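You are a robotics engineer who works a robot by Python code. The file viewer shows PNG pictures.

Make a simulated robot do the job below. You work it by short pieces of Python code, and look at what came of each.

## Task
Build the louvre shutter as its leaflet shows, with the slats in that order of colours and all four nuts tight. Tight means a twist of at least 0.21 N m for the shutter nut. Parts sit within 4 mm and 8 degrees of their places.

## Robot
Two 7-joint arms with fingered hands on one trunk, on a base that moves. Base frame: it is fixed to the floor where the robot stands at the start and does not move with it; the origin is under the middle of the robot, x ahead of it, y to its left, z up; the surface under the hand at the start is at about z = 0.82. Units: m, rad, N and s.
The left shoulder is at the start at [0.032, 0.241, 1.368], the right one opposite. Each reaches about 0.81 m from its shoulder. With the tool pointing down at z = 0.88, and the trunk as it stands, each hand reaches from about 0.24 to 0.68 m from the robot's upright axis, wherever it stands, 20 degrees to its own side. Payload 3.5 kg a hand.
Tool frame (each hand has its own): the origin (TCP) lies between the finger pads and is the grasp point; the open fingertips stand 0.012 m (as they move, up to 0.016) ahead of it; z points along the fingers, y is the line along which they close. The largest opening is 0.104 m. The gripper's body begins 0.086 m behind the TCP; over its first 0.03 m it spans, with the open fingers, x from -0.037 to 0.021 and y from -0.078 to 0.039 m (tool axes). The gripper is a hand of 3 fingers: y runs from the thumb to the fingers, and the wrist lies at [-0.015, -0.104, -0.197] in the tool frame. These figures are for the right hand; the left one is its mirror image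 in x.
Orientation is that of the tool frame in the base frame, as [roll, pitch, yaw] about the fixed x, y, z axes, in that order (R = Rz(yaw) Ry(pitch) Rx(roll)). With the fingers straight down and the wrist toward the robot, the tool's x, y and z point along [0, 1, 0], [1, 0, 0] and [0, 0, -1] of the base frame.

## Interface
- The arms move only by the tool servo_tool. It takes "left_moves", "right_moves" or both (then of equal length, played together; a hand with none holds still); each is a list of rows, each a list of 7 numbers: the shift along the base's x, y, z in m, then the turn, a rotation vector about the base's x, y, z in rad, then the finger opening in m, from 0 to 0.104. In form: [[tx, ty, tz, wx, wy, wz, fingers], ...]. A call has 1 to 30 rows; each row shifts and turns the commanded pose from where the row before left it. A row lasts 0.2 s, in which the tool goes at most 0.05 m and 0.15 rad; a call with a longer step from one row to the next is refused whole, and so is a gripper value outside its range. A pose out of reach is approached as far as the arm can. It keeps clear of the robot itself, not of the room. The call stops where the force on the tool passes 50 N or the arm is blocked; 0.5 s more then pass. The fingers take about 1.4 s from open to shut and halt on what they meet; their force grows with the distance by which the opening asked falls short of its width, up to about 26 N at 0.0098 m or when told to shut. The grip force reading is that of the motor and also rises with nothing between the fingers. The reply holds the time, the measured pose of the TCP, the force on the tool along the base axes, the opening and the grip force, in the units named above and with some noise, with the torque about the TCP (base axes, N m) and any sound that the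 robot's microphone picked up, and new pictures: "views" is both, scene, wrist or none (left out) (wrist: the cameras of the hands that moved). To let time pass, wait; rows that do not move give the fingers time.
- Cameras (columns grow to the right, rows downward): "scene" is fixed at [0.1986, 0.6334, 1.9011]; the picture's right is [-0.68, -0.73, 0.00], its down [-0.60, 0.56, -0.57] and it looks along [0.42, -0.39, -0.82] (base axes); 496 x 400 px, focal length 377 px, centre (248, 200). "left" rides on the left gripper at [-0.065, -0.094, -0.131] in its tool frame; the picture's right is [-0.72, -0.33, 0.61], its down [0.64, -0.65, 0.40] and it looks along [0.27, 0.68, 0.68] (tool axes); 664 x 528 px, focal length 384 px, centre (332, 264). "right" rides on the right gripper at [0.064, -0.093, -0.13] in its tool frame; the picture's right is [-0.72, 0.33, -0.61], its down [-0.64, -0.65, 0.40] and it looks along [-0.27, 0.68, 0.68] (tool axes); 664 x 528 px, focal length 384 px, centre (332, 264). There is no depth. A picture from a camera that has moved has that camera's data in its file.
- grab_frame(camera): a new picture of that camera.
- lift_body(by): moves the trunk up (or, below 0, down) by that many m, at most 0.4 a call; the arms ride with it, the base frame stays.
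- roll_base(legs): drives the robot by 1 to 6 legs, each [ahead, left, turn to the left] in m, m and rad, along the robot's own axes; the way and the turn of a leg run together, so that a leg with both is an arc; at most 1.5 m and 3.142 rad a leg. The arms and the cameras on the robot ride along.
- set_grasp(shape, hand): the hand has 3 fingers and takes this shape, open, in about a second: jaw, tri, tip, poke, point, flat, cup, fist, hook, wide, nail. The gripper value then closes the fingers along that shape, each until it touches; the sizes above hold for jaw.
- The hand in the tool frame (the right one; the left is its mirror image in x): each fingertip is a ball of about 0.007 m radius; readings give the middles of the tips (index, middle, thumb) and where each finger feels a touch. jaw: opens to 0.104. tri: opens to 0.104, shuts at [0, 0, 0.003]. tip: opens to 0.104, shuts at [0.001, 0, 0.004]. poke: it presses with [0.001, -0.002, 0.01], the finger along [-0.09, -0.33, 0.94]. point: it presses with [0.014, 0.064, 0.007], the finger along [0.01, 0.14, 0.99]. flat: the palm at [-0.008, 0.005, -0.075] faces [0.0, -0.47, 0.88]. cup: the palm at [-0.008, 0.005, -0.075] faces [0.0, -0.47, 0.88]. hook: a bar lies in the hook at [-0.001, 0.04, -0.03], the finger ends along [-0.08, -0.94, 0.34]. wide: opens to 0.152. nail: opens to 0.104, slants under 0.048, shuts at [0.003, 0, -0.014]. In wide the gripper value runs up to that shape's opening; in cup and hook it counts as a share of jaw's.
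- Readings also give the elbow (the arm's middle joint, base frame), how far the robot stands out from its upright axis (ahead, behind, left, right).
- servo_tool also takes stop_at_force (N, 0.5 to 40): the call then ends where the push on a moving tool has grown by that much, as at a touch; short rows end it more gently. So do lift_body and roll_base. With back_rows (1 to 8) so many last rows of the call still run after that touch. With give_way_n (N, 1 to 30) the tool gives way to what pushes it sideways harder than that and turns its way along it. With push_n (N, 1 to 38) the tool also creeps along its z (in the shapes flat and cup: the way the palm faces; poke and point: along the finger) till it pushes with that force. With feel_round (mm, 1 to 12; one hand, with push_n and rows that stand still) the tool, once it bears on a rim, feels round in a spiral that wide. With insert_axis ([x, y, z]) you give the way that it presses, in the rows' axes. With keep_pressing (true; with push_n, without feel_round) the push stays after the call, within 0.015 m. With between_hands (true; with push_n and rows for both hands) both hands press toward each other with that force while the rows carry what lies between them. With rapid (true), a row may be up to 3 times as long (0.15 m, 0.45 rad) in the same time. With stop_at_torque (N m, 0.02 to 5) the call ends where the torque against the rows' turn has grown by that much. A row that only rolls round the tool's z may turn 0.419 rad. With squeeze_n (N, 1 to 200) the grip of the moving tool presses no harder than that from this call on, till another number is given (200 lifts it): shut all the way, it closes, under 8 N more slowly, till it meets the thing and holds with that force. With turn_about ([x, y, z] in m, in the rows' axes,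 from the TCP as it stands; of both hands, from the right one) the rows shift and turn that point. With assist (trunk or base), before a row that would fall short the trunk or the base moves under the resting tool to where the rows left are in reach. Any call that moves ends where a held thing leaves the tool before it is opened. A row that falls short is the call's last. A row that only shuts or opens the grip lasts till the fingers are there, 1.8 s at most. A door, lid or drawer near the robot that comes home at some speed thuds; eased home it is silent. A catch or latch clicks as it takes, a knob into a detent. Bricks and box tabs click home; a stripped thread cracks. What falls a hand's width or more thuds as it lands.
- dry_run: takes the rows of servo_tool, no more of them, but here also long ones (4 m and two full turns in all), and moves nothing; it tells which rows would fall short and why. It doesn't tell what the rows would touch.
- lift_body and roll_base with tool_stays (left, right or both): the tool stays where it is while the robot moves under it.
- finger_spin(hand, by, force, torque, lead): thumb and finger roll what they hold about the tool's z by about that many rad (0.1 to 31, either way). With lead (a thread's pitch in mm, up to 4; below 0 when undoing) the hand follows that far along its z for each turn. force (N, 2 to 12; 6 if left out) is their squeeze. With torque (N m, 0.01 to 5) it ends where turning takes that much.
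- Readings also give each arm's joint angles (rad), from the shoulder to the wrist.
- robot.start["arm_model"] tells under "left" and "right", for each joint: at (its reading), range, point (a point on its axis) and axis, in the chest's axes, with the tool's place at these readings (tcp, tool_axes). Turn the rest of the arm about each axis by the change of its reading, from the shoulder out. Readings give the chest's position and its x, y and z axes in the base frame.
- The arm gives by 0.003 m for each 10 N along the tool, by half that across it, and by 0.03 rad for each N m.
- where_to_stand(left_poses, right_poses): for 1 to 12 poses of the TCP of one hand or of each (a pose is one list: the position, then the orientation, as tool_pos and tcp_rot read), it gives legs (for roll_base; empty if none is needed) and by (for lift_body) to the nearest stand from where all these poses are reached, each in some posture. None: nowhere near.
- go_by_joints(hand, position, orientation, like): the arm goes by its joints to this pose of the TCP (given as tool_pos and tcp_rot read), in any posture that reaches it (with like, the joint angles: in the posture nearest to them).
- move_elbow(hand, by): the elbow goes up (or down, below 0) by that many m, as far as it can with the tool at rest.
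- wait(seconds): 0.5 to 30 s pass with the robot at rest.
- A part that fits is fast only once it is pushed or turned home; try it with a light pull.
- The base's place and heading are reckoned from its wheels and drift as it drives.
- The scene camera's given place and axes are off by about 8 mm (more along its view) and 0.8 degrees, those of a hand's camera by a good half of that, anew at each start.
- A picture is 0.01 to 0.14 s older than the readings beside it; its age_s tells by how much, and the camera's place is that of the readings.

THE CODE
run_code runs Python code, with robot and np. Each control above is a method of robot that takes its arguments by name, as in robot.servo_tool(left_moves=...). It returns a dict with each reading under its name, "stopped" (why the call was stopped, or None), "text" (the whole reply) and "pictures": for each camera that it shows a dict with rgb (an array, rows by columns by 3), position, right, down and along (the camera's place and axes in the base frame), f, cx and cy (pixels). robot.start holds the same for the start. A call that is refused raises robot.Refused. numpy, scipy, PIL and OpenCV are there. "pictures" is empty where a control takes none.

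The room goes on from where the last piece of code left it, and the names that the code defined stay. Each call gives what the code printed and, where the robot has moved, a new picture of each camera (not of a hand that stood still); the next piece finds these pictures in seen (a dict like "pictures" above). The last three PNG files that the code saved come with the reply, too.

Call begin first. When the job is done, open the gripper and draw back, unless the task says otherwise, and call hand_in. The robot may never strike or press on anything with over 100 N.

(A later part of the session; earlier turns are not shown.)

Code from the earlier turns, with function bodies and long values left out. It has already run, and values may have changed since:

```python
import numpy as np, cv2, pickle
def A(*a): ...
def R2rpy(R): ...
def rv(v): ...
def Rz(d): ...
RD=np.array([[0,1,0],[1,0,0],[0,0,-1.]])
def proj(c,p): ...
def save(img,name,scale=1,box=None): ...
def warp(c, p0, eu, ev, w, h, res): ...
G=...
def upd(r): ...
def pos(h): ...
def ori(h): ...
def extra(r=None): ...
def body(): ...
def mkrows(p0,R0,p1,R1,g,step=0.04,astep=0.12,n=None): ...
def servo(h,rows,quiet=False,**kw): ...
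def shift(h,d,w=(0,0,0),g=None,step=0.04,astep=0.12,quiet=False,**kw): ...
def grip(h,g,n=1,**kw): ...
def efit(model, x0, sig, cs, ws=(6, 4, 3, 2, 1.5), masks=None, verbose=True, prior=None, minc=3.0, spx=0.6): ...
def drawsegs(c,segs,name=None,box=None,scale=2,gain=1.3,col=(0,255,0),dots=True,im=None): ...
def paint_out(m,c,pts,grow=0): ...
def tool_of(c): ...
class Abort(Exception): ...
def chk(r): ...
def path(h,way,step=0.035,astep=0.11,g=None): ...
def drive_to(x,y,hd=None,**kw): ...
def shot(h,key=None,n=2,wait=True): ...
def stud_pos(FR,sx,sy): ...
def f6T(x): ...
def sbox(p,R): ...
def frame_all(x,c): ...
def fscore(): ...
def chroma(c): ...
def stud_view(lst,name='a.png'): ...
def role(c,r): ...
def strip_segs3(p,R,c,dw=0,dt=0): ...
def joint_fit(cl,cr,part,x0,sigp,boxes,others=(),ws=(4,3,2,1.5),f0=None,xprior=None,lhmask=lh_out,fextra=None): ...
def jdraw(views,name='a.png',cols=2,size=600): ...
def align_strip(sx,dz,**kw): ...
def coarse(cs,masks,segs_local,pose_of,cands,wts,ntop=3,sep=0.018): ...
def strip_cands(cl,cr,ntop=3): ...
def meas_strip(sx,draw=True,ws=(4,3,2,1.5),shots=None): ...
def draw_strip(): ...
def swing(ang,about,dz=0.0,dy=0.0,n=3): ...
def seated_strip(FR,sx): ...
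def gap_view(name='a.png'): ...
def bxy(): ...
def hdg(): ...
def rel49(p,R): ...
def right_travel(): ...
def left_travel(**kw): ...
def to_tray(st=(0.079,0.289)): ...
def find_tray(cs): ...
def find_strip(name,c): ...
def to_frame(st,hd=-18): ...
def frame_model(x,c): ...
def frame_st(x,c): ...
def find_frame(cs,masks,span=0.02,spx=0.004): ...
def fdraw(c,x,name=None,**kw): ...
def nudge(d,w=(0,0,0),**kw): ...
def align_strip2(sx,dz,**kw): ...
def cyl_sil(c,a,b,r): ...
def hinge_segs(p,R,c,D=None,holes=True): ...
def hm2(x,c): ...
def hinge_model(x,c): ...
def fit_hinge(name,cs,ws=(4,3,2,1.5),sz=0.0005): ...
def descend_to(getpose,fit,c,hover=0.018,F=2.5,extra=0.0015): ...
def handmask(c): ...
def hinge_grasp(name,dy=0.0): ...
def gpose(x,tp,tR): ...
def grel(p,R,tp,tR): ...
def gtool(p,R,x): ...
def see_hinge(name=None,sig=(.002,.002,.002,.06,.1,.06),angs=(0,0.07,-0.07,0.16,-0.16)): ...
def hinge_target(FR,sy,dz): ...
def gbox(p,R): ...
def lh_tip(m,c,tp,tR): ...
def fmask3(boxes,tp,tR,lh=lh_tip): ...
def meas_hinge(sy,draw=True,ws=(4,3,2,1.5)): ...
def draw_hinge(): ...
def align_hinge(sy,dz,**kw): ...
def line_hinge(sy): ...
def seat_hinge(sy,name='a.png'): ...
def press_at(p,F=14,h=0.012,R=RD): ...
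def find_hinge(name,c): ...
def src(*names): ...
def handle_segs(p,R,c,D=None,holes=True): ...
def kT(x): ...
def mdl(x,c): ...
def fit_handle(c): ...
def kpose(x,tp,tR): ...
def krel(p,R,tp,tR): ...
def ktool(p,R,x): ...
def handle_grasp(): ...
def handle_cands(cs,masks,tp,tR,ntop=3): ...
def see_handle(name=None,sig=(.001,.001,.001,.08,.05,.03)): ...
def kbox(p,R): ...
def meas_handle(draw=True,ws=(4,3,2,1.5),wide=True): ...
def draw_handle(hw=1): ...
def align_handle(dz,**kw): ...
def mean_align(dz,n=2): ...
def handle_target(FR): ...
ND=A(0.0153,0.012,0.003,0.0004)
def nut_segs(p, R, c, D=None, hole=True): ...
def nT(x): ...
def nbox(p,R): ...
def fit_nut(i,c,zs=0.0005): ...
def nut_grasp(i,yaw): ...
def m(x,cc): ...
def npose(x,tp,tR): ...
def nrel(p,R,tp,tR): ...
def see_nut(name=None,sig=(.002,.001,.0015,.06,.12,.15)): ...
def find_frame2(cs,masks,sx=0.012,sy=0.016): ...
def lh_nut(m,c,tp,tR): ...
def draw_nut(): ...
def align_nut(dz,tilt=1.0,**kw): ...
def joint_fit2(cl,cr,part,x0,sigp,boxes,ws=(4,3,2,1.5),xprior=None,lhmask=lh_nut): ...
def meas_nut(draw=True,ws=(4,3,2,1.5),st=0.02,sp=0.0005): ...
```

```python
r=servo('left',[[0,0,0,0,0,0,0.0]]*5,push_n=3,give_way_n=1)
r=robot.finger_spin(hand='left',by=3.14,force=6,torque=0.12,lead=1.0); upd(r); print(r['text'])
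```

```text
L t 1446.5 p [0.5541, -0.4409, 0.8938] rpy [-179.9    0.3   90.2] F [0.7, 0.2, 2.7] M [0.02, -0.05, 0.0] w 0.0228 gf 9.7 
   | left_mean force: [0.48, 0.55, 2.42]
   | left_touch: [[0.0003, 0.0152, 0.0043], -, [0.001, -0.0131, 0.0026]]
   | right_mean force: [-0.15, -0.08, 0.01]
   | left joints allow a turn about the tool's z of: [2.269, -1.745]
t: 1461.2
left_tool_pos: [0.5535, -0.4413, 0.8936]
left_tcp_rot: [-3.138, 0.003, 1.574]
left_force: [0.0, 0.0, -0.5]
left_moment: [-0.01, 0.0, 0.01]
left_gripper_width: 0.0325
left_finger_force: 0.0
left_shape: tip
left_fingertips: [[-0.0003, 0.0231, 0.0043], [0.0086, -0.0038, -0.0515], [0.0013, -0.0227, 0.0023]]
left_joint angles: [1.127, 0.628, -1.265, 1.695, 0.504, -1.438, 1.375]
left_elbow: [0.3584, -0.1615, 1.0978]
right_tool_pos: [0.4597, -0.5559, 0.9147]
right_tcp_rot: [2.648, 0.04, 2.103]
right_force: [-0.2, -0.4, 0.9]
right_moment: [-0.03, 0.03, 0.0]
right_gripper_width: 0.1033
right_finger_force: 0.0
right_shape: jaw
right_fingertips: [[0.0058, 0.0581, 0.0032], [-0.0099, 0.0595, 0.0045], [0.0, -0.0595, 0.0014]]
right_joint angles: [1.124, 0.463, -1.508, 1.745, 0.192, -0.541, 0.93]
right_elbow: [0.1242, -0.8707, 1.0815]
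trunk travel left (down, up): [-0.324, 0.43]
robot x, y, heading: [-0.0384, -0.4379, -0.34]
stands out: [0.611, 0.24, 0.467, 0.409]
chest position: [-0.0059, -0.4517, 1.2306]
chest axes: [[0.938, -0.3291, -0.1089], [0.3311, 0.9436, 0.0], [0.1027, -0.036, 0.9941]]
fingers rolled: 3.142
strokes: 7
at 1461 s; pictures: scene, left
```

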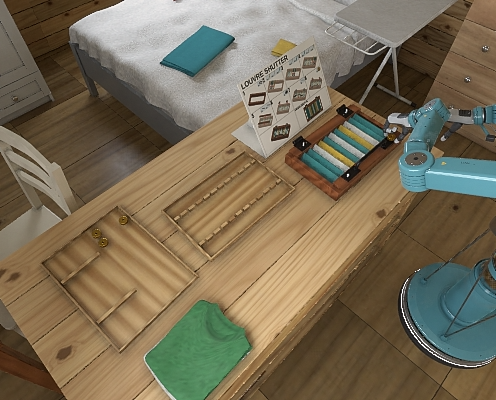

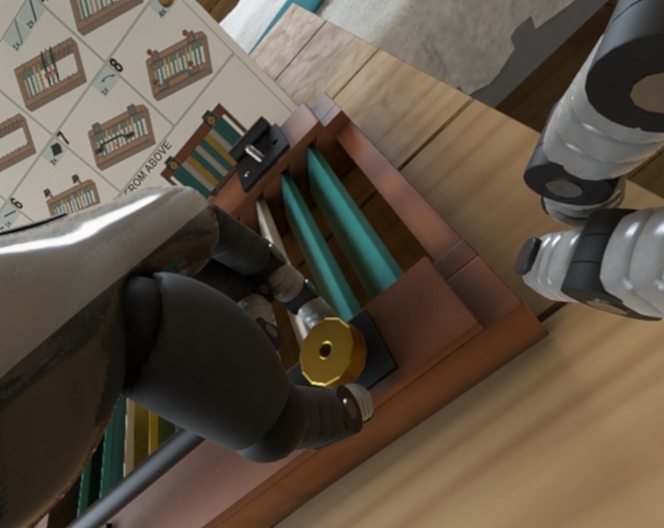

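```python
code='''
def nut_gap(draw=True,g0=None):
    cl,cr=shot('left'),shot('right'); G.cl,G.cr=cl,cr; tp,tR=tool_of(cl); f0=np.r_[G.FR,0,0]
    def corr(x,S,c):
        S=np.array(S)
        return S if c['hand']=='left' or len(S)==0 else (S-tp)@rv(x[9:12]).T+tp+x[6:9]
    def np_(x):
        q,R=stud_pos(x[:6],*G.cur); return q+R@A(x[14],x[15],0.011+ND[1]+x[12]),R@rv([0,0,x[13]])
    def model(x,c):
        if c['role']=='part': return corr(x,nut_segs(*np_(x),c,hole=False)*3,c)
        return corr(x,frame_st(x[:6],c),c)
    def masks(x,c):
        m=lh_nut(handmask(c),c,tp,tR)
        if c['role']=='frame':
            for b in [nbox(*np_(x))]+G.covers(): paint_out(m,c,b,3)
        return m
    cs=[role(c,r) for c in (cl,cr) for r in ('frame','part')]; best=None
    sig=np.r_[[.002,.002,.005,.0008,.002,.002],[.002,.002,.002,.004,.004,.004],.003,.15,.0003,.0003]
    for g in ((G.gap,G.gap-0.002) if g0 is None else g0):
        for ph in (0,0.26):
            X=efit(model,np.r_[f0,G.camoff,0,0,0,g,ph,0,0],sig,cs,ws=(4,3,2,1.5),masks=masks,verbose=False); ms,rr,sd=G.lastfit; k=0; qs=[]; sc=np.sum(np.exp(-0.5*(rr/0.6)**2))
            for m in ms:
                nn=0 if m is None else len(m[0]); qs.append('%d/%.2f'%(nn,np.mean(np.abs(rr[k:k+nn])<0.7) if nn else 0)); k+=nn
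            if best is None or sc>best[0]: best=(sc,X,qs)
    sc,X,qs=best; p,R=np_(X); G.gap=X[12]; G.J=dict(X=X,model=model,cs=cs,tp=tp,tR=tR,p=p,Rp=R)
    print(' gap %.1f mm phi %.0f'%(X[12]*1000,np.degrees(X[13])%30),'off',np.round(X[14:]*1000,1),'nut top in tool',np.round(tR.T@(p-tp)*1000,1),' '.join(qs),'fr',X[:4])
    if draw: draw_nut()
    return G.J
'''
open('/workdir/runs/start0/lib50.py','w').write(code); exec(code)
G.gap=0.005; nut_gap();
```

```text
gap 5.8 mm phi 22 off [ 0.4 -0.2] nut top in tool [ 0.5  0.9 -3.7] 237/0.81 72/0.75 240/0.87 12/0.75 fr [ 0.6588 -0.3102 -0.0037  0.8679]
at 1462 s; pictures: scene, a.png
```

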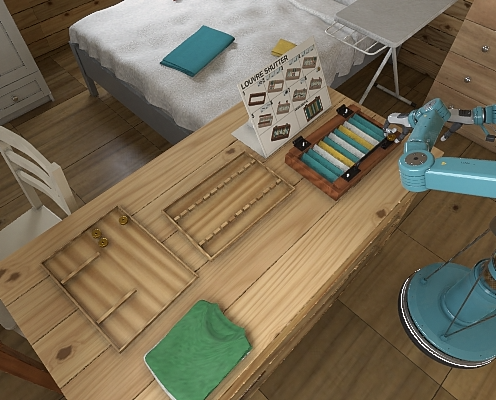

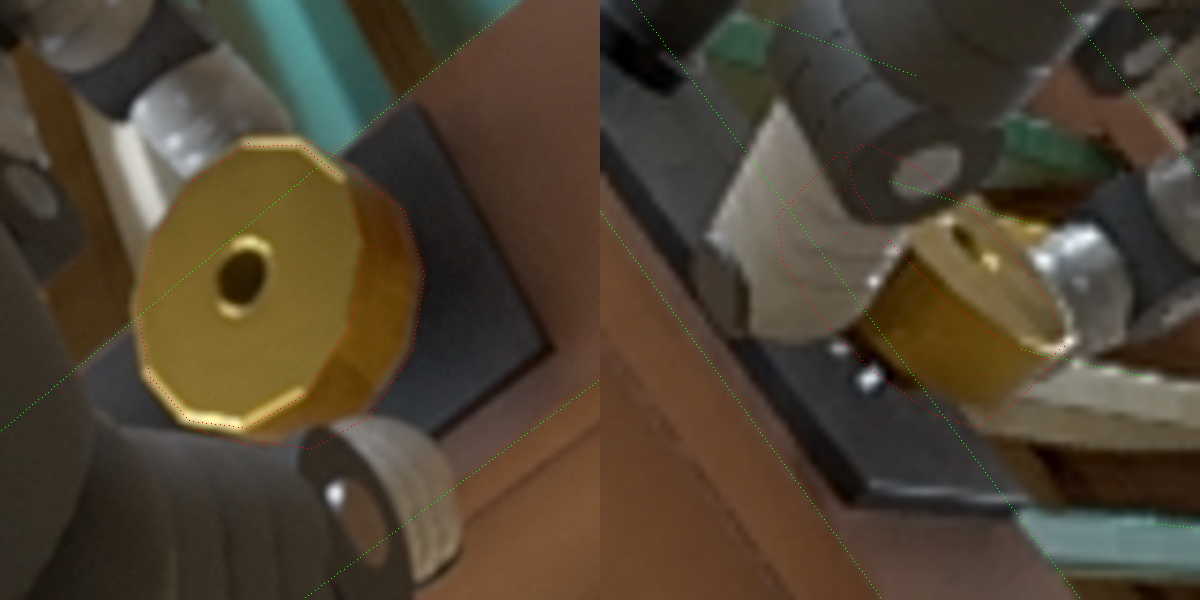

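```python
def spin(**kw):
    r=robot.finger_spin(hand='left',**kw); upd(r); t=r['text']; print('t',r['t'],pos('left'),'w',r['left_gripper_width'],'|',t[t.index('fingers rolled'):].replace('\n',' | ') if 'fingers rolled' in t else t[-400:],'| stopped',r['stopped'], [l for l in t.split('\n') if 'sound' in l or 'touch' in l]); G.grip['left']=float(r['left_gripper_width']); return r
r=spin(by=6.28,force=6,torque=0.12,lead=1.0); nut_gap();
```

```text
t 1486.5 [ 0.5538 -0.441   0.8906] w 0.0304 | fingers rolled: 6.248 | strokes: 11 | stopped None []
 gap 4.8 mm phi 3 off [ 0.7 -0.5] nut top in tool [ 0.2  1.1 -3.8] 239/0.77 87/0.72 237/0.87 15/0.40 fr [ 0.6584 -0.3106 -0.0036  0.8669]
at 1487 s; pictures: scene, left, a.png
```

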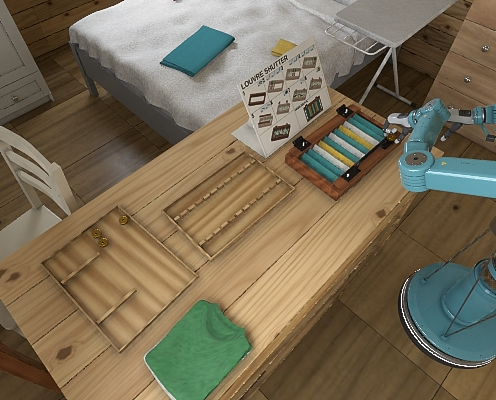

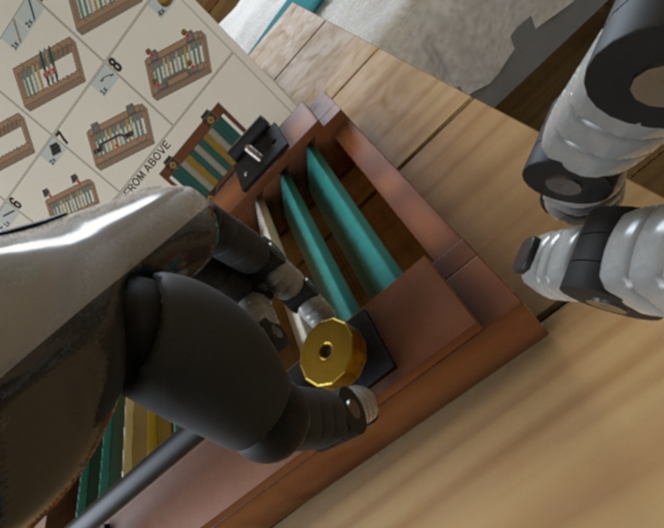

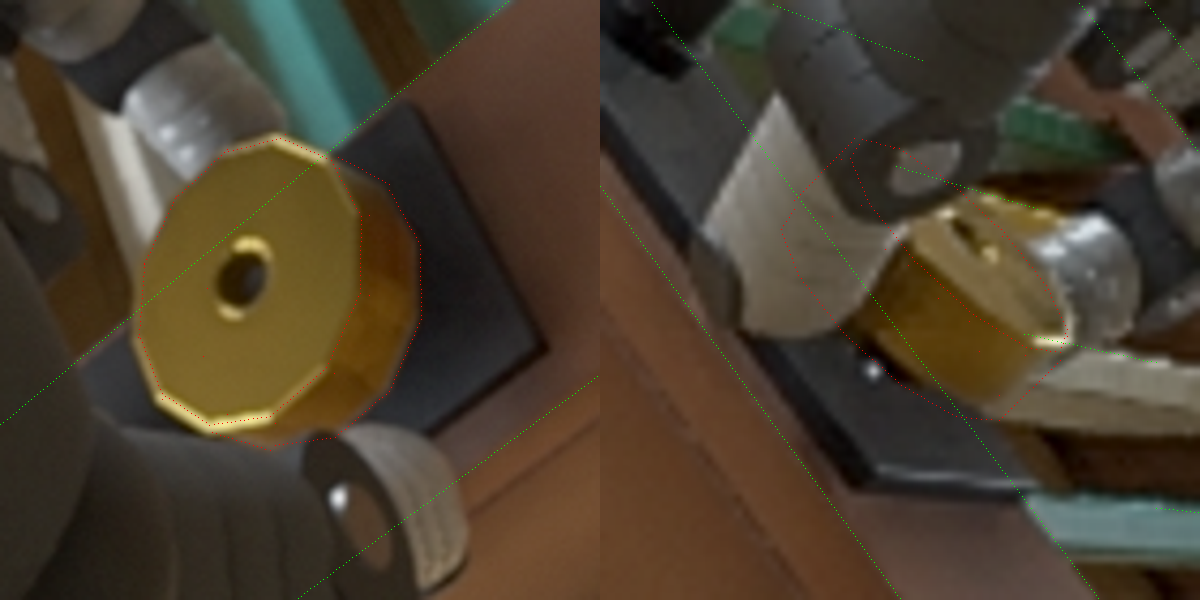

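```python
r=spin(by=15.7,force=6,torque=0.12,lead=0.4); nut_gap(g0=(0.002,0.0035));
```

```text
t 1550.9 [ 0.5529 -0.441   0.8909] w 0.0464 | fingers rolled: 15.638 | strokes: 26 | stopped: the twist at the wrist rose to the torque asked for | stopped the twist at the wrist rose to the torque asked for []
 gap 3.5 mm phi 16 off [-0.1 -0.1] nut top in tool [-0.1  1.2 -2.8] 234/0.79 102/0.85 239/0.87 15/0.40 fr [ 0.6579 -0.3108 -0.0035  0.8668]
at 1551 s; pictures: scene, left, a.png
```

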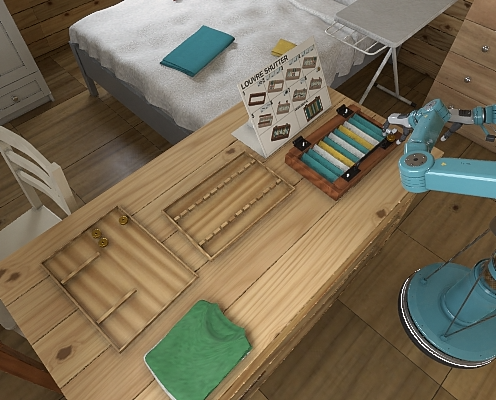

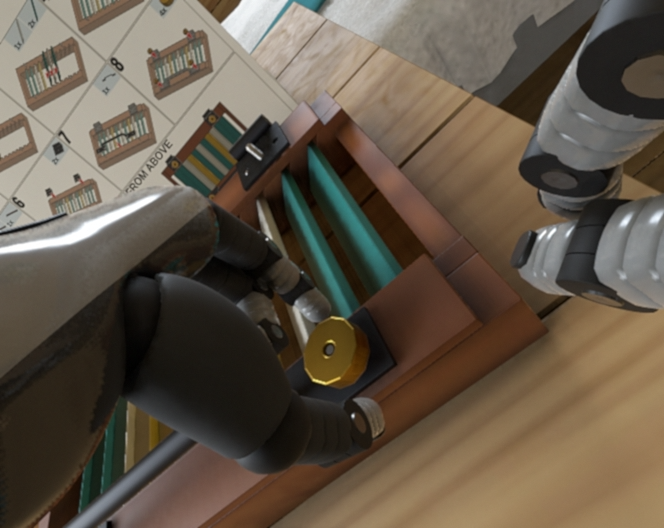

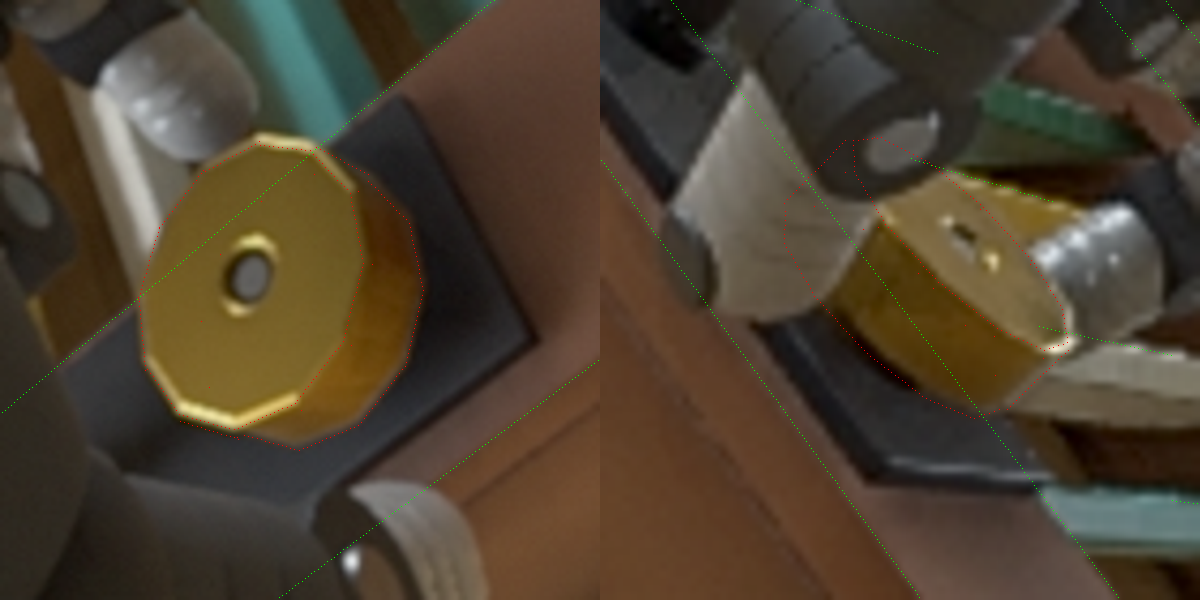

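```python
print(r['text'][-420:])
G.pn=pos('left').copy(); chk(shift('left',[0,0,0.035],step=0.007,quiet=True)); nut_gap(draw=False,g0=(0.0,0.002,0.0035))
cl,cr=G.cl,G.cr; ims=[]
for c,hw in ((cl,45),(cr,35)):
    u,v=proj(c,G.J['p']-[0,0,0.007]+(G.J['X'][6:9] if c is cr else 0)); a=c['rgb'][int(v)-hw:int(v)+hw,int(u)-hw:int(u)+hw]; ims.append(cv2.resize((255*(a/255.)**0.6).astype(np.uint8),(700,700),interpolation=cv2.INTER_CUBIC))
save(np.hstack(ims),'a.png'); draw_nut.__call__ if False else jdraw([('left',G.J['p']-[0,0,0.01],50),('right',G.J['p']-[0,0,0.01],40)],'b.png')
```

```text
0.192, -0.541, 0.93]
right_elbow: [0.1242, -0.8707, 1.0815]
trunk travel left (down, up): [-0.324, 0.43]
robot x, y, heading: [-0.0384, -0.4379, -0.34]
stands out: [0.614, 0.24, 0.467, 0.409]
chest position: [-0.0059, -0.4517, 1.2306]
chest axes: [[0.938, -0.3291, -0.1089], [0.3311, 0.9436, 0.0], [0.1027, -0.0361, 0.9941]]
fingers rolled: 15.638
strokes: 26
stopped: the twist at the wrist rose to the torque asked for
 gap 4.6 mm phi 6 off [ 0.2 -1.1] nut top in tool [-2.   1.9 31.4] 267/0.81 108/0.75 243/0.87 60/0.85 fr [ 0.658  -0.3099 -0.0039  0.8669]
at 1553 s; pictures: scene, left, a.png, b.png
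```

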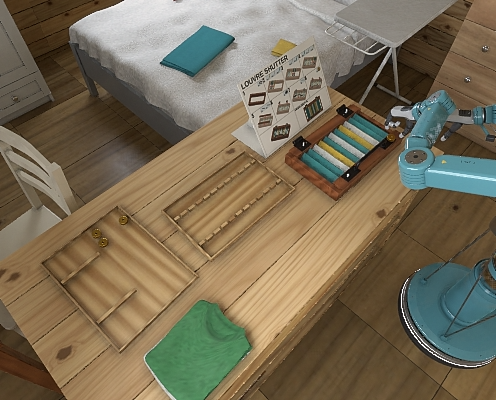

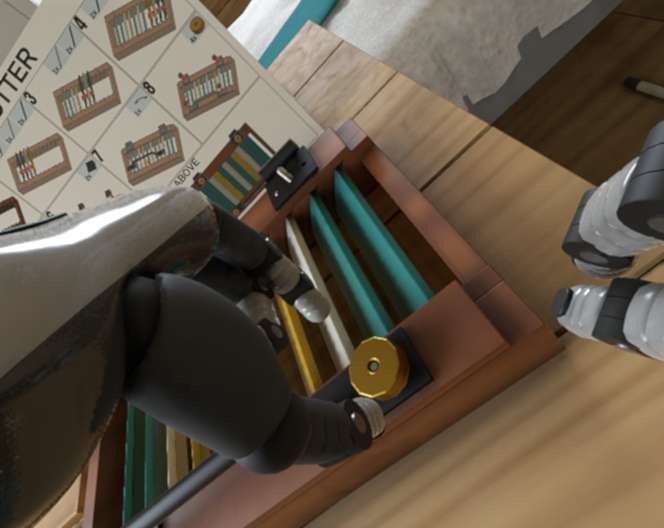

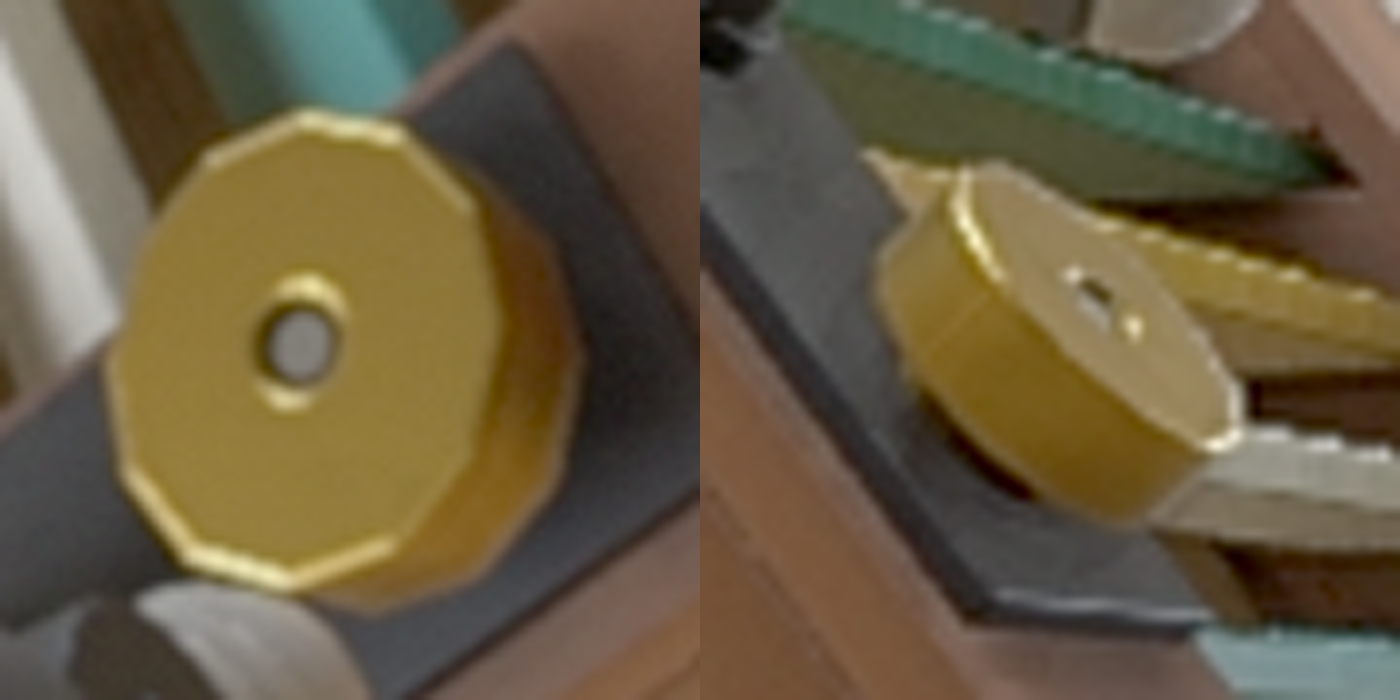

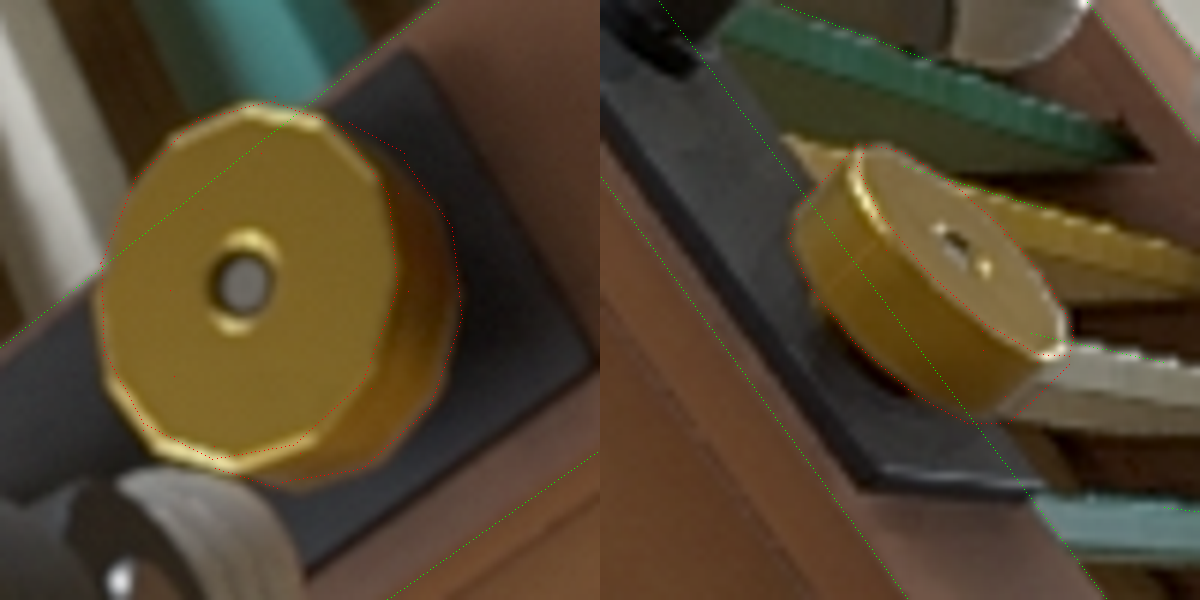

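```python
def over_nut(ztop=-0.002):
    # bring the open pinch round the nut, its top at tool z=ztop
    for k in range(3):
        J=G.J; e=J['p']-(J['tp']+J['tR']@A(0.0005,0.0008,ztop)); 
        if np.abs(e).max()<0.001: break
        if np.linalg.norm(e)>0.006: r=shift('left',e,step=0.004,stop_at_force=3,quiet=True)
        else: r=nudge(e)
        nut_gap(draw=False)
over_nut(-0.002)
grip('left',0.033); grip('left',0.0,squeeze_n=12); print(G.r['left_mean force'])
def twist(a,n=4,T=0.15):
    out=[]
    for k in range(n):
        r=servo('left',[[0,0,0,0,0,-a/n/2,0.0]]*2,stop_at_torque=T,quiet=True); out.append((round(float(np.degrees(R2rpy(ori('left'))[2])),1),r['left_moment'][2],r['left_force']))
        if r['stopped']: print(r['stopped']); break
    print(out); return r
r=twist(0.2,4,0.15); nut_gap()
```

```text
gap 3.6 mm phi 11 off [-0.1 -0.1] nut top in tool [ 1.9  0.6 -1.7] 233/0.82 114/0.79 242/0.88 12/0.50 fr [ 0.6582 -0.3109 -0.002   0.8668]
 gap 3.4 mm phi 15 off [-0.1 -0. ] nut top in tool [ 1.1 -0.2 -1.5] 237/0.82 129/0.86 237/0.86 12/0.25 fr [ 0.6583 -0.3114 -0.0028  0.8672]
L t 1558.4 p [0.554, -0.4427, 0.8927] rpy [180.    0.1  90.4] F [0.0, 0.5, -0.3] M [0.01, -0.02, 0.02] w 0.0328 gf 0.1 
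   | left_mean force: [-0.06, 0.1, 0.02]
   | right_mean force: [0.06, -0.08, -0.25]
   | left joints allow a turn about the tool's z of: [2.269, -1.745]
L t 1559.7 p [0.5545, -0.4425, 0.8925] rpy [180.    0.1  90.4] F [1.6, -0.7, -0.5] M [0.03, -0.02, 0.0] w 0.0243 gf 11.6 
   | left_mean force: [0.66, 0.01, 0.18]
   | left_touch: [[0.0, 0.0143, 0.0045], -, [0.0001, -0.0136, 0.0028]]
   | right_mean force: [0.2, -0.37, -0.11]
   | left joints allow a turn about the tool's z of: [2.269, -1.745]
[0.66, 0.01, 0.18]
[(87.8, 0.03, [2.1, 1.6, 0.8]), (85.0, 0.05, [1.9, 2.5, 1.4]), (82.3, 0.11, [3.1, 1.8, 0.7]), (79.1, 0.15, [2.5, 1.7, 0.0])]
 gap 2.4 mm phi 17 off [ 0.5 -0.3] nut top in tool [ 1.2  0.1 -0.9] 247/0.83 54/0.67 238/0.86 21/1.00 fr [ 0.6581 -0.3111 -0.0034  0.8667]
at 1563 s; pictures: scene, left, a.png
```

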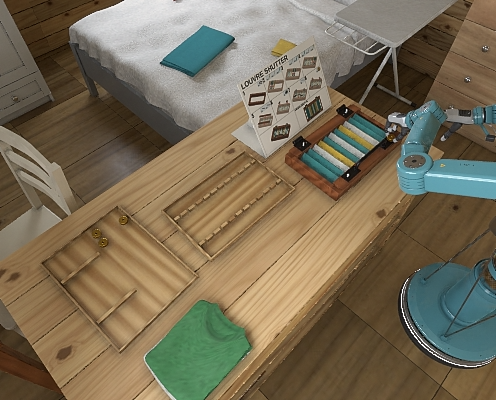

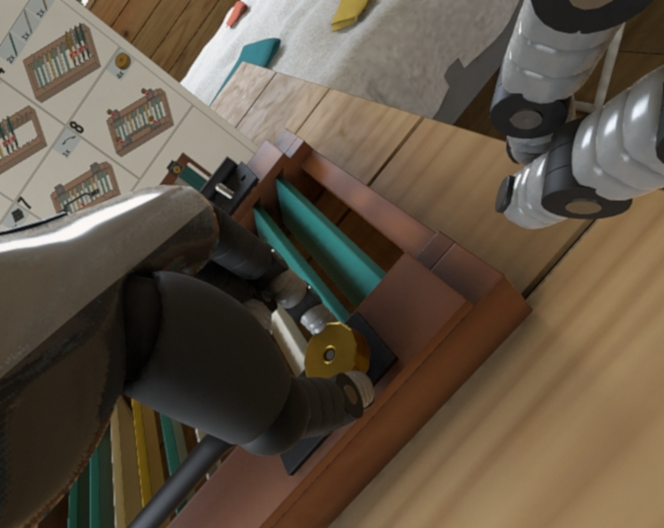

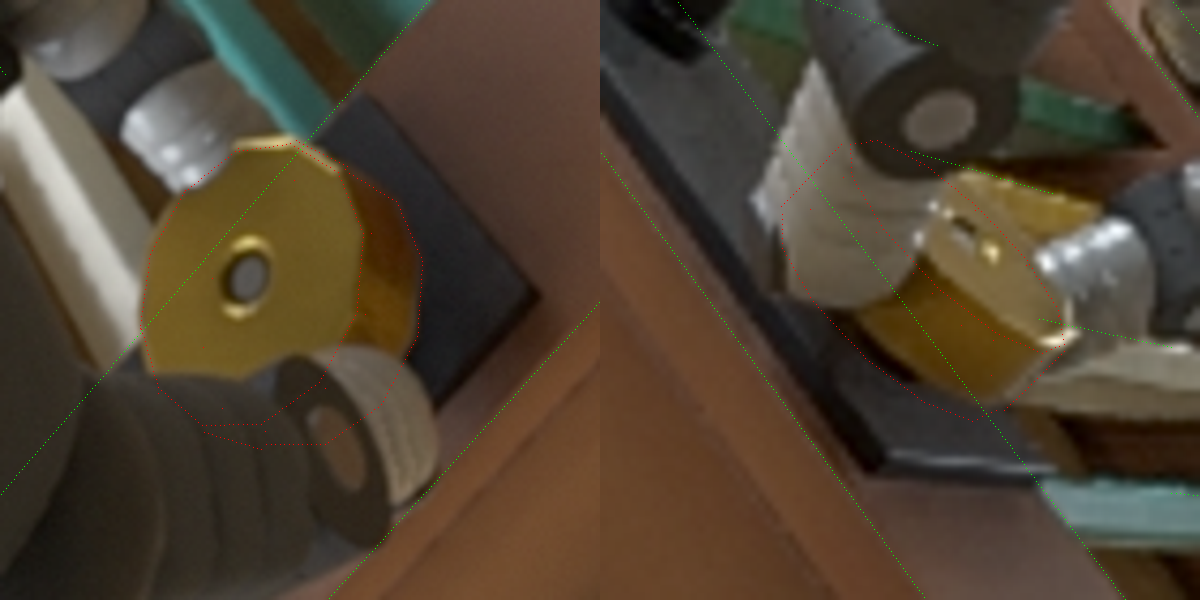

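```python
servo('left',[[0,0,0,0,0,0.05,0.0]]*3,quiet=True)
grip('left',0.046); chk(shift('left',[0,0,0.05],step=0.01,quiet=True))
code='''
def tray_trip():
    G.robs=(pos('right').copy(),ori('right').copy())
    chk(shift('right',[-0.03,0,0.05],step=0.025,quiet=True))
    right_travel(); left_travel()
    drive_to(*bxy()[:2],-49); drive_to(0.075,0.292)
def find_nuts(c,ids):
    # the shift of the tray against the last time, from the brass blobs
    im=warp(c,[1.04,0.64,G.nz],[0,-1,0],[-1,0,0],0.22,0.22,0.001).astype(float)
    g=im.mean(2); t=cv2.GaussianBlur(g,(0,0),1.5); ringm=cv2.GaussianBlur(g,(0,0),5); sat=cv2.GaussianBlur((im[...,0]-im[...,2])/(im[...,0]+10),(0,0),5)
    sc=(ringm-t)/(ringm+10)*(sat>0.62); best=None
    for dx in range(-25,26):
        for dy in range(-25,26):
            s=sum(sc[int(np.clip((1.04-G.nuts[i][0])*1000-dx,0,219)),int(np.clip((0.64-G.nuts[i][1])*1000-dy,0,219))] for i in ids)
            if best is None or s>best[0]: best=(s,dx,dy)
    print(' nuts shift',best)
    for i in G.nuts: G.nuts[i][:2]+=A(best[1],best[2])/1000
    for i in ids: fit_nut(i,c)
'''
open('/workdir/runs/start0/lib50.py','a').write(code); exec(code)
tray_trip()
path('left',[(A(0.87,0.55,0.90),Rz(45)@RD)]); c=shot('left'); find_nuts(c,[1,2,3])
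drawsegs(c,sum([nut_segs(*nT(G.nuts[i]),c) for i in (1,2,3)],[]),'a.png',box=(320,140,640,340),scale=4)
```

```text
L t 1565.4 p [0.5539, -0.4427, 0.8923] rpy [-179.7   -0.2   87.3] F [-0.7, -1.1, -0.1] M [0.01, -0.01, 0.0] w 0.0454 gf 0.1 
   | left_mean force: [0.3, -0.44, 0.04]
   | right_mean force: [-0.11, -0.07, 0.03]
   | left joints allow a turn about the tool's z of: [2.269, -1.745]
base [-0.0414, -0.4442, -0.849] chest [-0.0165, -0.4691, 1.2317] lean 6.2 travel [-0.326, 0.428] out [0.549, 0.24, 0.641, 0.359]
base [0.0783, 0.3067, -0.864] chest [0.1, 0.2757, 1.2314] lean 6.2 travel [-0.326, 0.428] out [0.549, 0.24, 0.641, 0.36]
 nuts shift (np.float64(1.7064580942570928), 4, 9)
 nut 1 [0.9444 0.5831 0.1842 0.8391] s 28 q 0.83 n 36
 nut 2 [0.989  0.5816 0.3451 0.8391] s 27 q 0.89 n 35
 nut 3 [0.9728 0.488  0.0763 0.839 ] s 28 q 0.50 n 52
at 1582 s; pictures: scene, right, left, a.png
```

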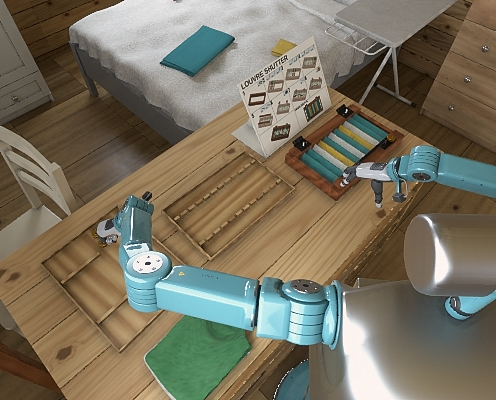

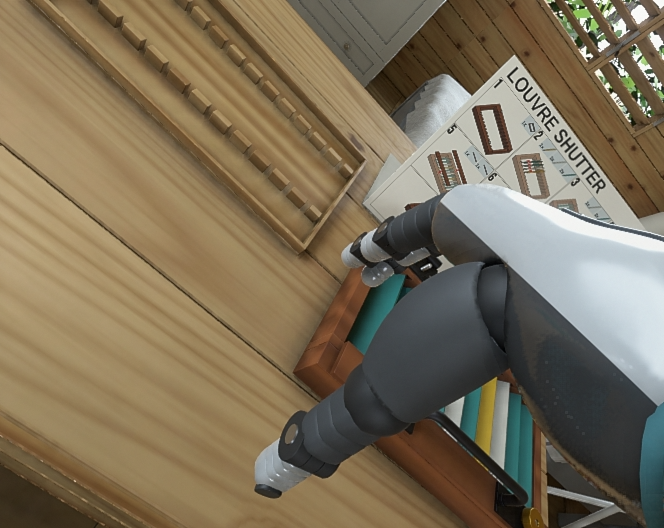

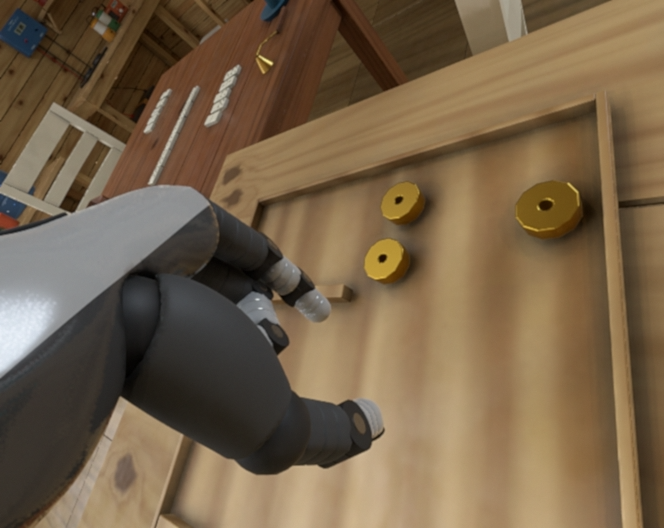

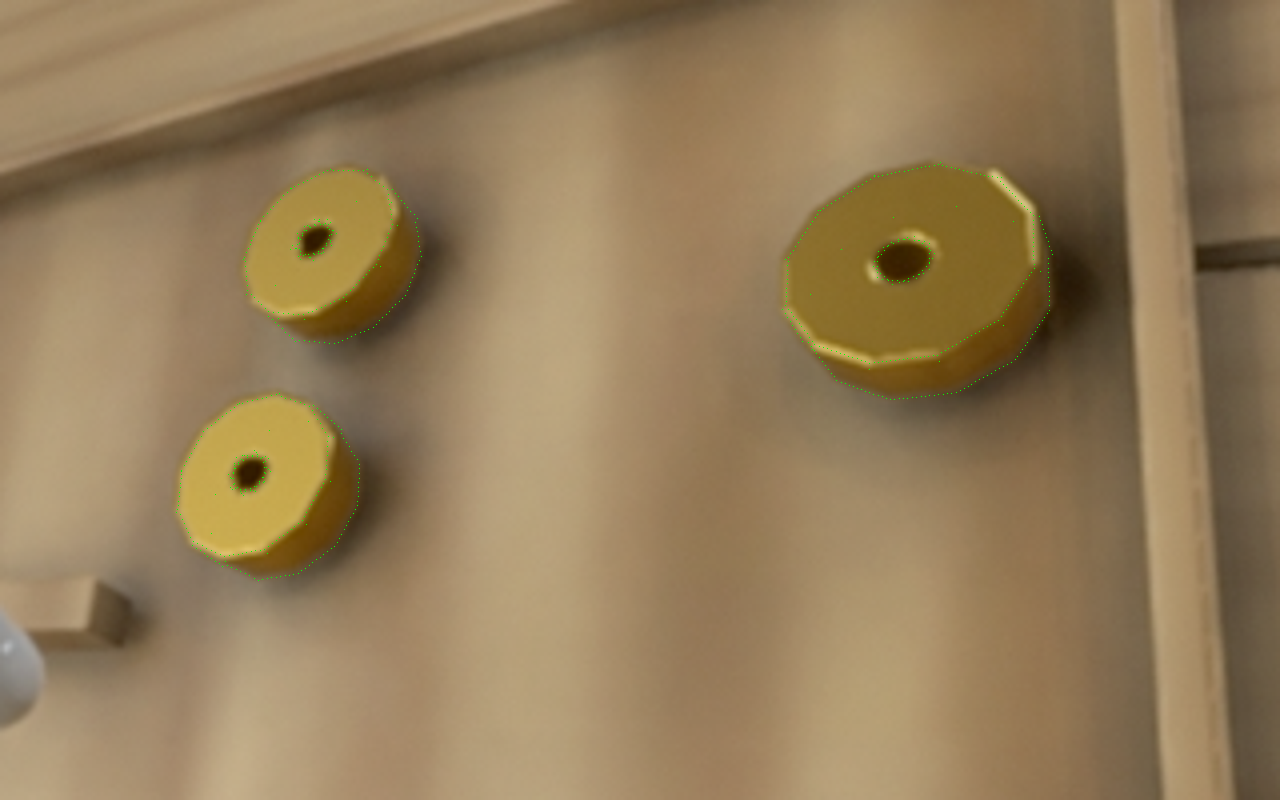

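```python
src('best_ik','chest_at','dry'); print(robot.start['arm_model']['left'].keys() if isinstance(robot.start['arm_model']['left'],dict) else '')
for i,yaws in ((1,(40,70,100)),(2,(20,50,80)),(3,(5,35))):
    for yaw in yaws:
        p,R=nut_grasp(i,yaw); rows=mkrows(pos('left'),ori('left'),p+[0,0,0.03],R,0.046,0.04,0.12)+[[0,0,-0.033,0,0,0,0.046]]
        t=robot.dry_run(left_moves=[[float(v) for v in r_] for r_ in rows])['text']; print(i,yaw,t[:330].replace('\n',' | '))
```

```text
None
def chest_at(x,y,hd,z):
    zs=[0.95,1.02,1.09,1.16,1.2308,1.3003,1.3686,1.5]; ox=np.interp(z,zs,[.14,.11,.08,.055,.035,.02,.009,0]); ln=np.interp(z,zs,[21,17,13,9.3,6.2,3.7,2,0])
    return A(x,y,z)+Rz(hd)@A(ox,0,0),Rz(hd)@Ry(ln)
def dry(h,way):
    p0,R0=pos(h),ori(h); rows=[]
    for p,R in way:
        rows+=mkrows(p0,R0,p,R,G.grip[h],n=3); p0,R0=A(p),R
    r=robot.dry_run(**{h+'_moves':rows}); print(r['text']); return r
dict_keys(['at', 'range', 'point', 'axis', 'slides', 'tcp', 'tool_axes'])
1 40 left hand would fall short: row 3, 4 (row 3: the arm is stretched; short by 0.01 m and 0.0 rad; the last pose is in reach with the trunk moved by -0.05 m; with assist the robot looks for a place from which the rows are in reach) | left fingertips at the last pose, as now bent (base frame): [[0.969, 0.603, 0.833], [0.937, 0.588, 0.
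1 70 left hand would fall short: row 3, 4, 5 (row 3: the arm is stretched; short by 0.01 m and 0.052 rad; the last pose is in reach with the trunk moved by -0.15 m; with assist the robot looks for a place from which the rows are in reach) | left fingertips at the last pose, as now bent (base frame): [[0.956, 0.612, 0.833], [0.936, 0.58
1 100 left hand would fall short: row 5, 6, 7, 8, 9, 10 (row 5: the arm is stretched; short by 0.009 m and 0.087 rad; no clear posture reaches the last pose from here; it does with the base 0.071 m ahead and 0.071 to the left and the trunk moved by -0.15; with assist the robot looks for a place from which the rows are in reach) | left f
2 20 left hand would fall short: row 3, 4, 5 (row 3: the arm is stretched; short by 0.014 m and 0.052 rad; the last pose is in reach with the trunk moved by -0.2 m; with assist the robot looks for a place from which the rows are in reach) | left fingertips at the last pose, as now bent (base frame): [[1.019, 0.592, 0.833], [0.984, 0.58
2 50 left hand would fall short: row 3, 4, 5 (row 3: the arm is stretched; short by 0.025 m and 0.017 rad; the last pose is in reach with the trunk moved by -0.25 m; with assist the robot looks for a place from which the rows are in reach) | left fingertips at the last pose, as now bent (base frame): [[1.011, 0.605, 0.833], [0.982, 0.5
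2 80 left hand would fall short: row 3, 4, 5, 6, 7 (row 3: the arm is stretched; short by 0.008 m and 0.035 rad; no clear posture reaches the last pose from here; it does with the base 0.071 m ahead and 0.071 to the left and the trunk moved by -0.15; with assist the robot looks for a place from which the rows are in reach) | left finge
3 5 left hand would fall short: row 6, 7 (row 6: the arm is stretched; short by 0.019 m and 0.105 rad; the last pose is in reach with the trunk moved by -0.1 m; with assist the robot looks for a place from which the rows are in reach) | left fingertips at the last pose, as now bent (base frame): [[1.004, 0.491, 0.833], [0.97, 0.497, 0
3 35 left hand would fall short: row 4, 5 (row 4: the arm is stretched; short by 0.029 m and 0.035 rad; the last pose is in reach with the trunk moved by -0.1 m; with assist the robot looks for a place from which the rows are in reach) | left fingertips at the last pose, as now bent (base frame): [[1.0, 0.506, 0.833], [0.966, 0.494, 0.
at 1582 s; pictures: scene
```

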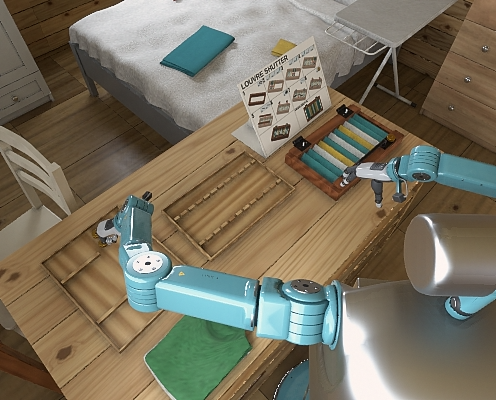

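```python
path('left',[(A(0.85,0.55,0.93),Rz(45)@RD)])
for k in range(2):
    r=upd(robot.lift_body(by=-0.08,tool_stays='both')); body(); print(r['stopped'],pos('left'),pos('right'),r['left_elbow'],r['right_elbow'],r['left_joint angles'])
def reach(i,yaws):
    for yaw in yaws:
        p,R=nut_grasp(i,yaw); rows=mkrows(pos('left'),ori('left'),p+[0,0,0.03],R,0.046,0.04,0.12)+[[0,0,-0.033,0,0,0,0.046]]
        t=robot.dry_run(left_moves=[[float(v) for v in r_] for r_ in rows])['text']; print(i,yaw,t[:200].replace('\n',' | '))
reach(1,(40,70)); reach(2,(20,50)); reach(3,(5,35))
```

```text
base [0.0783, 0.3071, -0.864] chest [0.1165, 0.2605, 1.154] lean 10.0 travel [-0.246, 0.508] out [0.549, 0.24, 0.799, 0.363]
None [0.8488 0.5505 0.9312] [ 0.4364 -0.0279  1.0397] [0.5222, 0.6151, 1.1855] [0.09, -0.1758, 1.1901] [1.089, 1.803, -1.162, 1.515, 1.063, -1.271, 1.552]
base [0.0783, 0.3071, -0.864] chest [0.1354, 0.2375, 1.0746] lean 14.8 travel [-0.166, 0.588] out [0.549, 0.24, 0.8, 0.36]
None [0.8498 0.5513 0.9316] [ 0.4364 -0.0279  1.0396] [0.5155, 0.6104, 1.1357] [0.1077, -0.1914, 1.1461] [1.173, 1.941, -0.995, 1.571, 1.157, -1.391, 1.414]
1 40 every row is in reach | left fingertips at the last pose, as now bent (base frame): [[0.968, 0.602, 0.832], [0.936, 0.587, 0.883], [0.921, 0.562, 0.833]]
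1 70 every row is in reach | left fingertips at the last pose, as now bent (base frame): [[0.955, 0.611, 0.832], [0.935, 0.582, 0.883], [0.934, 0.554, 0.833]]
2 20 left hand would fall short: row 5 (row 5: the arm is stretched; short by 0.035 m and 0.0 rad; the last pose is in reach with the trunk moved by -0.05 m; with assist the robot looks for a place from wh
2 50 left hand would fall short: row 4 (row 4: the arm is stretched; short by 0.013 m and 0.0 rad; the last pose is in reach with the trunk moved by -0.1 m; with assist the robot looks for a place from whi
3 5 every row is in reach | left fingertips at the last pose, as now bent (base frame): [[1.003, 0.49, 0.832], [0.969, 0.496, 0.883], [0.942, 0.485, 0.833]]
3 35 every row is in reach | left fingertips at the last pose, as now bent (base frame): [[0.998, 0.505, 0.832], [0.965, 0.493, 0.883], [0.948, 0.47, 0.833]]
at 1587 s; pictures: scene, left
```

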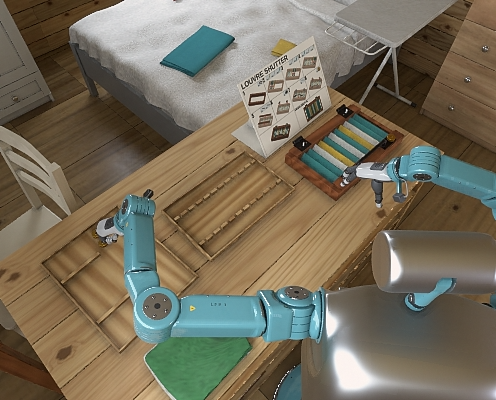

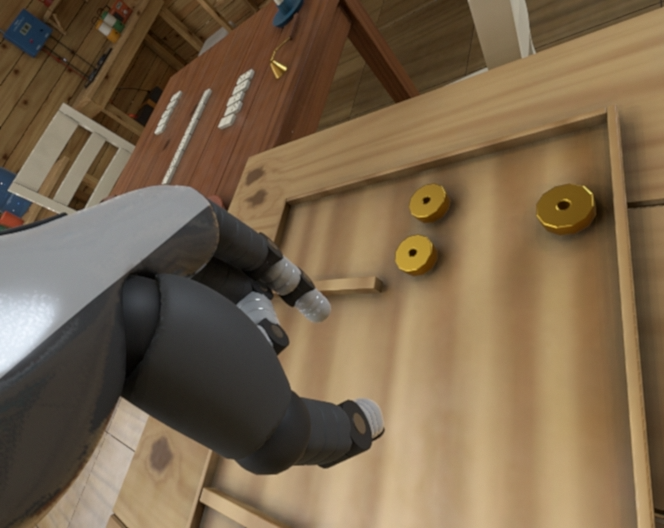

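```python
code='''
def pick_nut(i,yaw,g=0.044):
    if abs(G.grip['left']-g)>0.001: grip('left',g)
    c=shot('left'); fit_nut(i,c); p,R=nut_grasp(i,yaw); yaw=np.degrees(R2rpy(R)[2])-90; yaw=(yaw+180)%360-180
    path('left',[(p+[0,0,0.04],R)],step=0.02); c=shot('left'); 
    def gp():
        p,_=nut_grasp(i,yaw); return p,R
    c=descend_to(gp,lambda c:fit_nut(i,c),c,hover=0.018,F=2.5,extra=0.003)
    G.xn=nrel(*nT(G.nuts[i]),*tool_of(c)); print(' nut in tool',np.round(G.xn[:3]*1000,1),np.degrees(G.xn[5]))
    if abs(G.xn[0]-0.0005)>0.002 or abs(G.xn[1])>0.003 or G.xn[2]>0.0005: raise Abort('not centred')
    grip('left',0.035); grip('left',0.0,squeeze_n=10); see_nut()
    chk(shift('left',[0,0,0.008],step=0.002,quiet=True)); see_nut('a.png')
'''
open('/workdir/runs/start0/lib50.py','a').write(code); exec(code)
pick_nut(1,62)
```

```text
L t 1587.5 p [0.8497, 0.5513, 0.9314] rpy [180.    0.2 134.9] F [0.3, -0.2, 0.1] M [0.01, -0.01, -0.03] w 0.0436 gf 0.1 
   | left_mean force: [0.2, 0.28, 0.26]
   | right_mean force: [-0.04, 0.17, 0.36]
   | left joints allow a turn about the tool's z of: [2.094, -0.698]
 nut 1 [0.9444 0.5831 0.1945 0.839 ] s 28 q 0.89 n 36
 nut 1 [0.9431 0.5824 0.1544 0.8391] s 30 q 0.78 n 41
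 nut 1 [0.9433 0.5823 0.1686 0.8391] s 36 q 0.72 n 47
 hover err [-0.7  0.1  3.6] [ 0.2  0.1 -0. ]
L t 1594.1 p [0.942, 0.5828, 0.8388] rpy [-179.9   -0.1  161.1] F [-0.7, 0.1, 1.1] M [0.01, -0.01, -0.02] w 0.0439 gf 0.2 STOP:stopped in row 7 (left hand): the force on the tool changed by as much as was asked; the commanded pose now lies on the row's line, as far along as the tool got
   | left_touch: [[-0.003, 0.031, 0.0124], -, -]
   | left joints allow a turn about the tool's z of: [1.571, 0.0]
   | stopped in row 7 (left hand): the force on the tool changed by as much as was asked; the commanded pose now lies on the row's line, as far along as the tool got
 nut 1 [0.9425 0.5826 0.1663 0.8392] s 30 q 0.57 n 51
 astride err [0.6 0.1 0.7] [0.1 0.1 0. ] [-0.04, 0.15, 0.36] ['left_touch: [[-0.0031, 0.0313, 0.0119], -, -]']
 nut in tool [-0.1 -0.6 -0.9] -1.5836118862607136
L t 1595.7 p [0.942, 0.5825, 0.8391] rpy [-179.9   -0.1  161.1] F [-0.7, -0.1, 0.6] M [0.02, -0.02, 0.04] w 0.0345 gf 0.0 
   | left_mean force: [-0.2, 0.12, 0.47]
   | left_touch: [[-0.0033, 0.027, 0.0125], -, -]
   | right_mean force: [0.11, 0.08, 0.07]
   | left joints allow a turn about the tool's z of: [1.571, 0.0]
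L t 1597.0 p [0.9422, 0.5815, 0.8381] rpy [-179.9   -0.1  161.1] F [0.4, -0.5, -0.4] M [0.04, 0.0, 0.01] w 0.0241 gf 10.4 
   | left_mean force: [0.53, 0.11, 1.15]
   | left_touch: [[0.0006, 0.0136, 0.0054], -, [-0.0007, -0.0146, 0.0024]]
   | right_mean force: [0.06, -0.11, -0.09]
   | left joints allow a turn about the tool's z of: [1.571, 0.0]
1597.5 held [-1.6 -0.2 -1.5] [-1.6 -4.6 -0. ] s 22 q 0.89 n 28 z 0.8393 up [ 0.069 -0.052  0.996] gf 10.7 Fz 0.22 ['left_touch: [[-0.0003, 0.0142, 0.0049], -, [-0.0007, -0.0157, 0.0028]]']
1599.3 held [-1.8 -0.6 -2. ] [-4.  -3.5 -3.4] s 23 q 0.83 n 30 z 0.8478 up [ 0.037 -0.083  0.996] gf 10.3 Fz -0.55 ['left_touch: [[-0.0002, 0.0131, 0.0029], -, [-0.0012, -0.0144, 0.0033]]']
at 1599 s; pictures: scene, left, a.png
```

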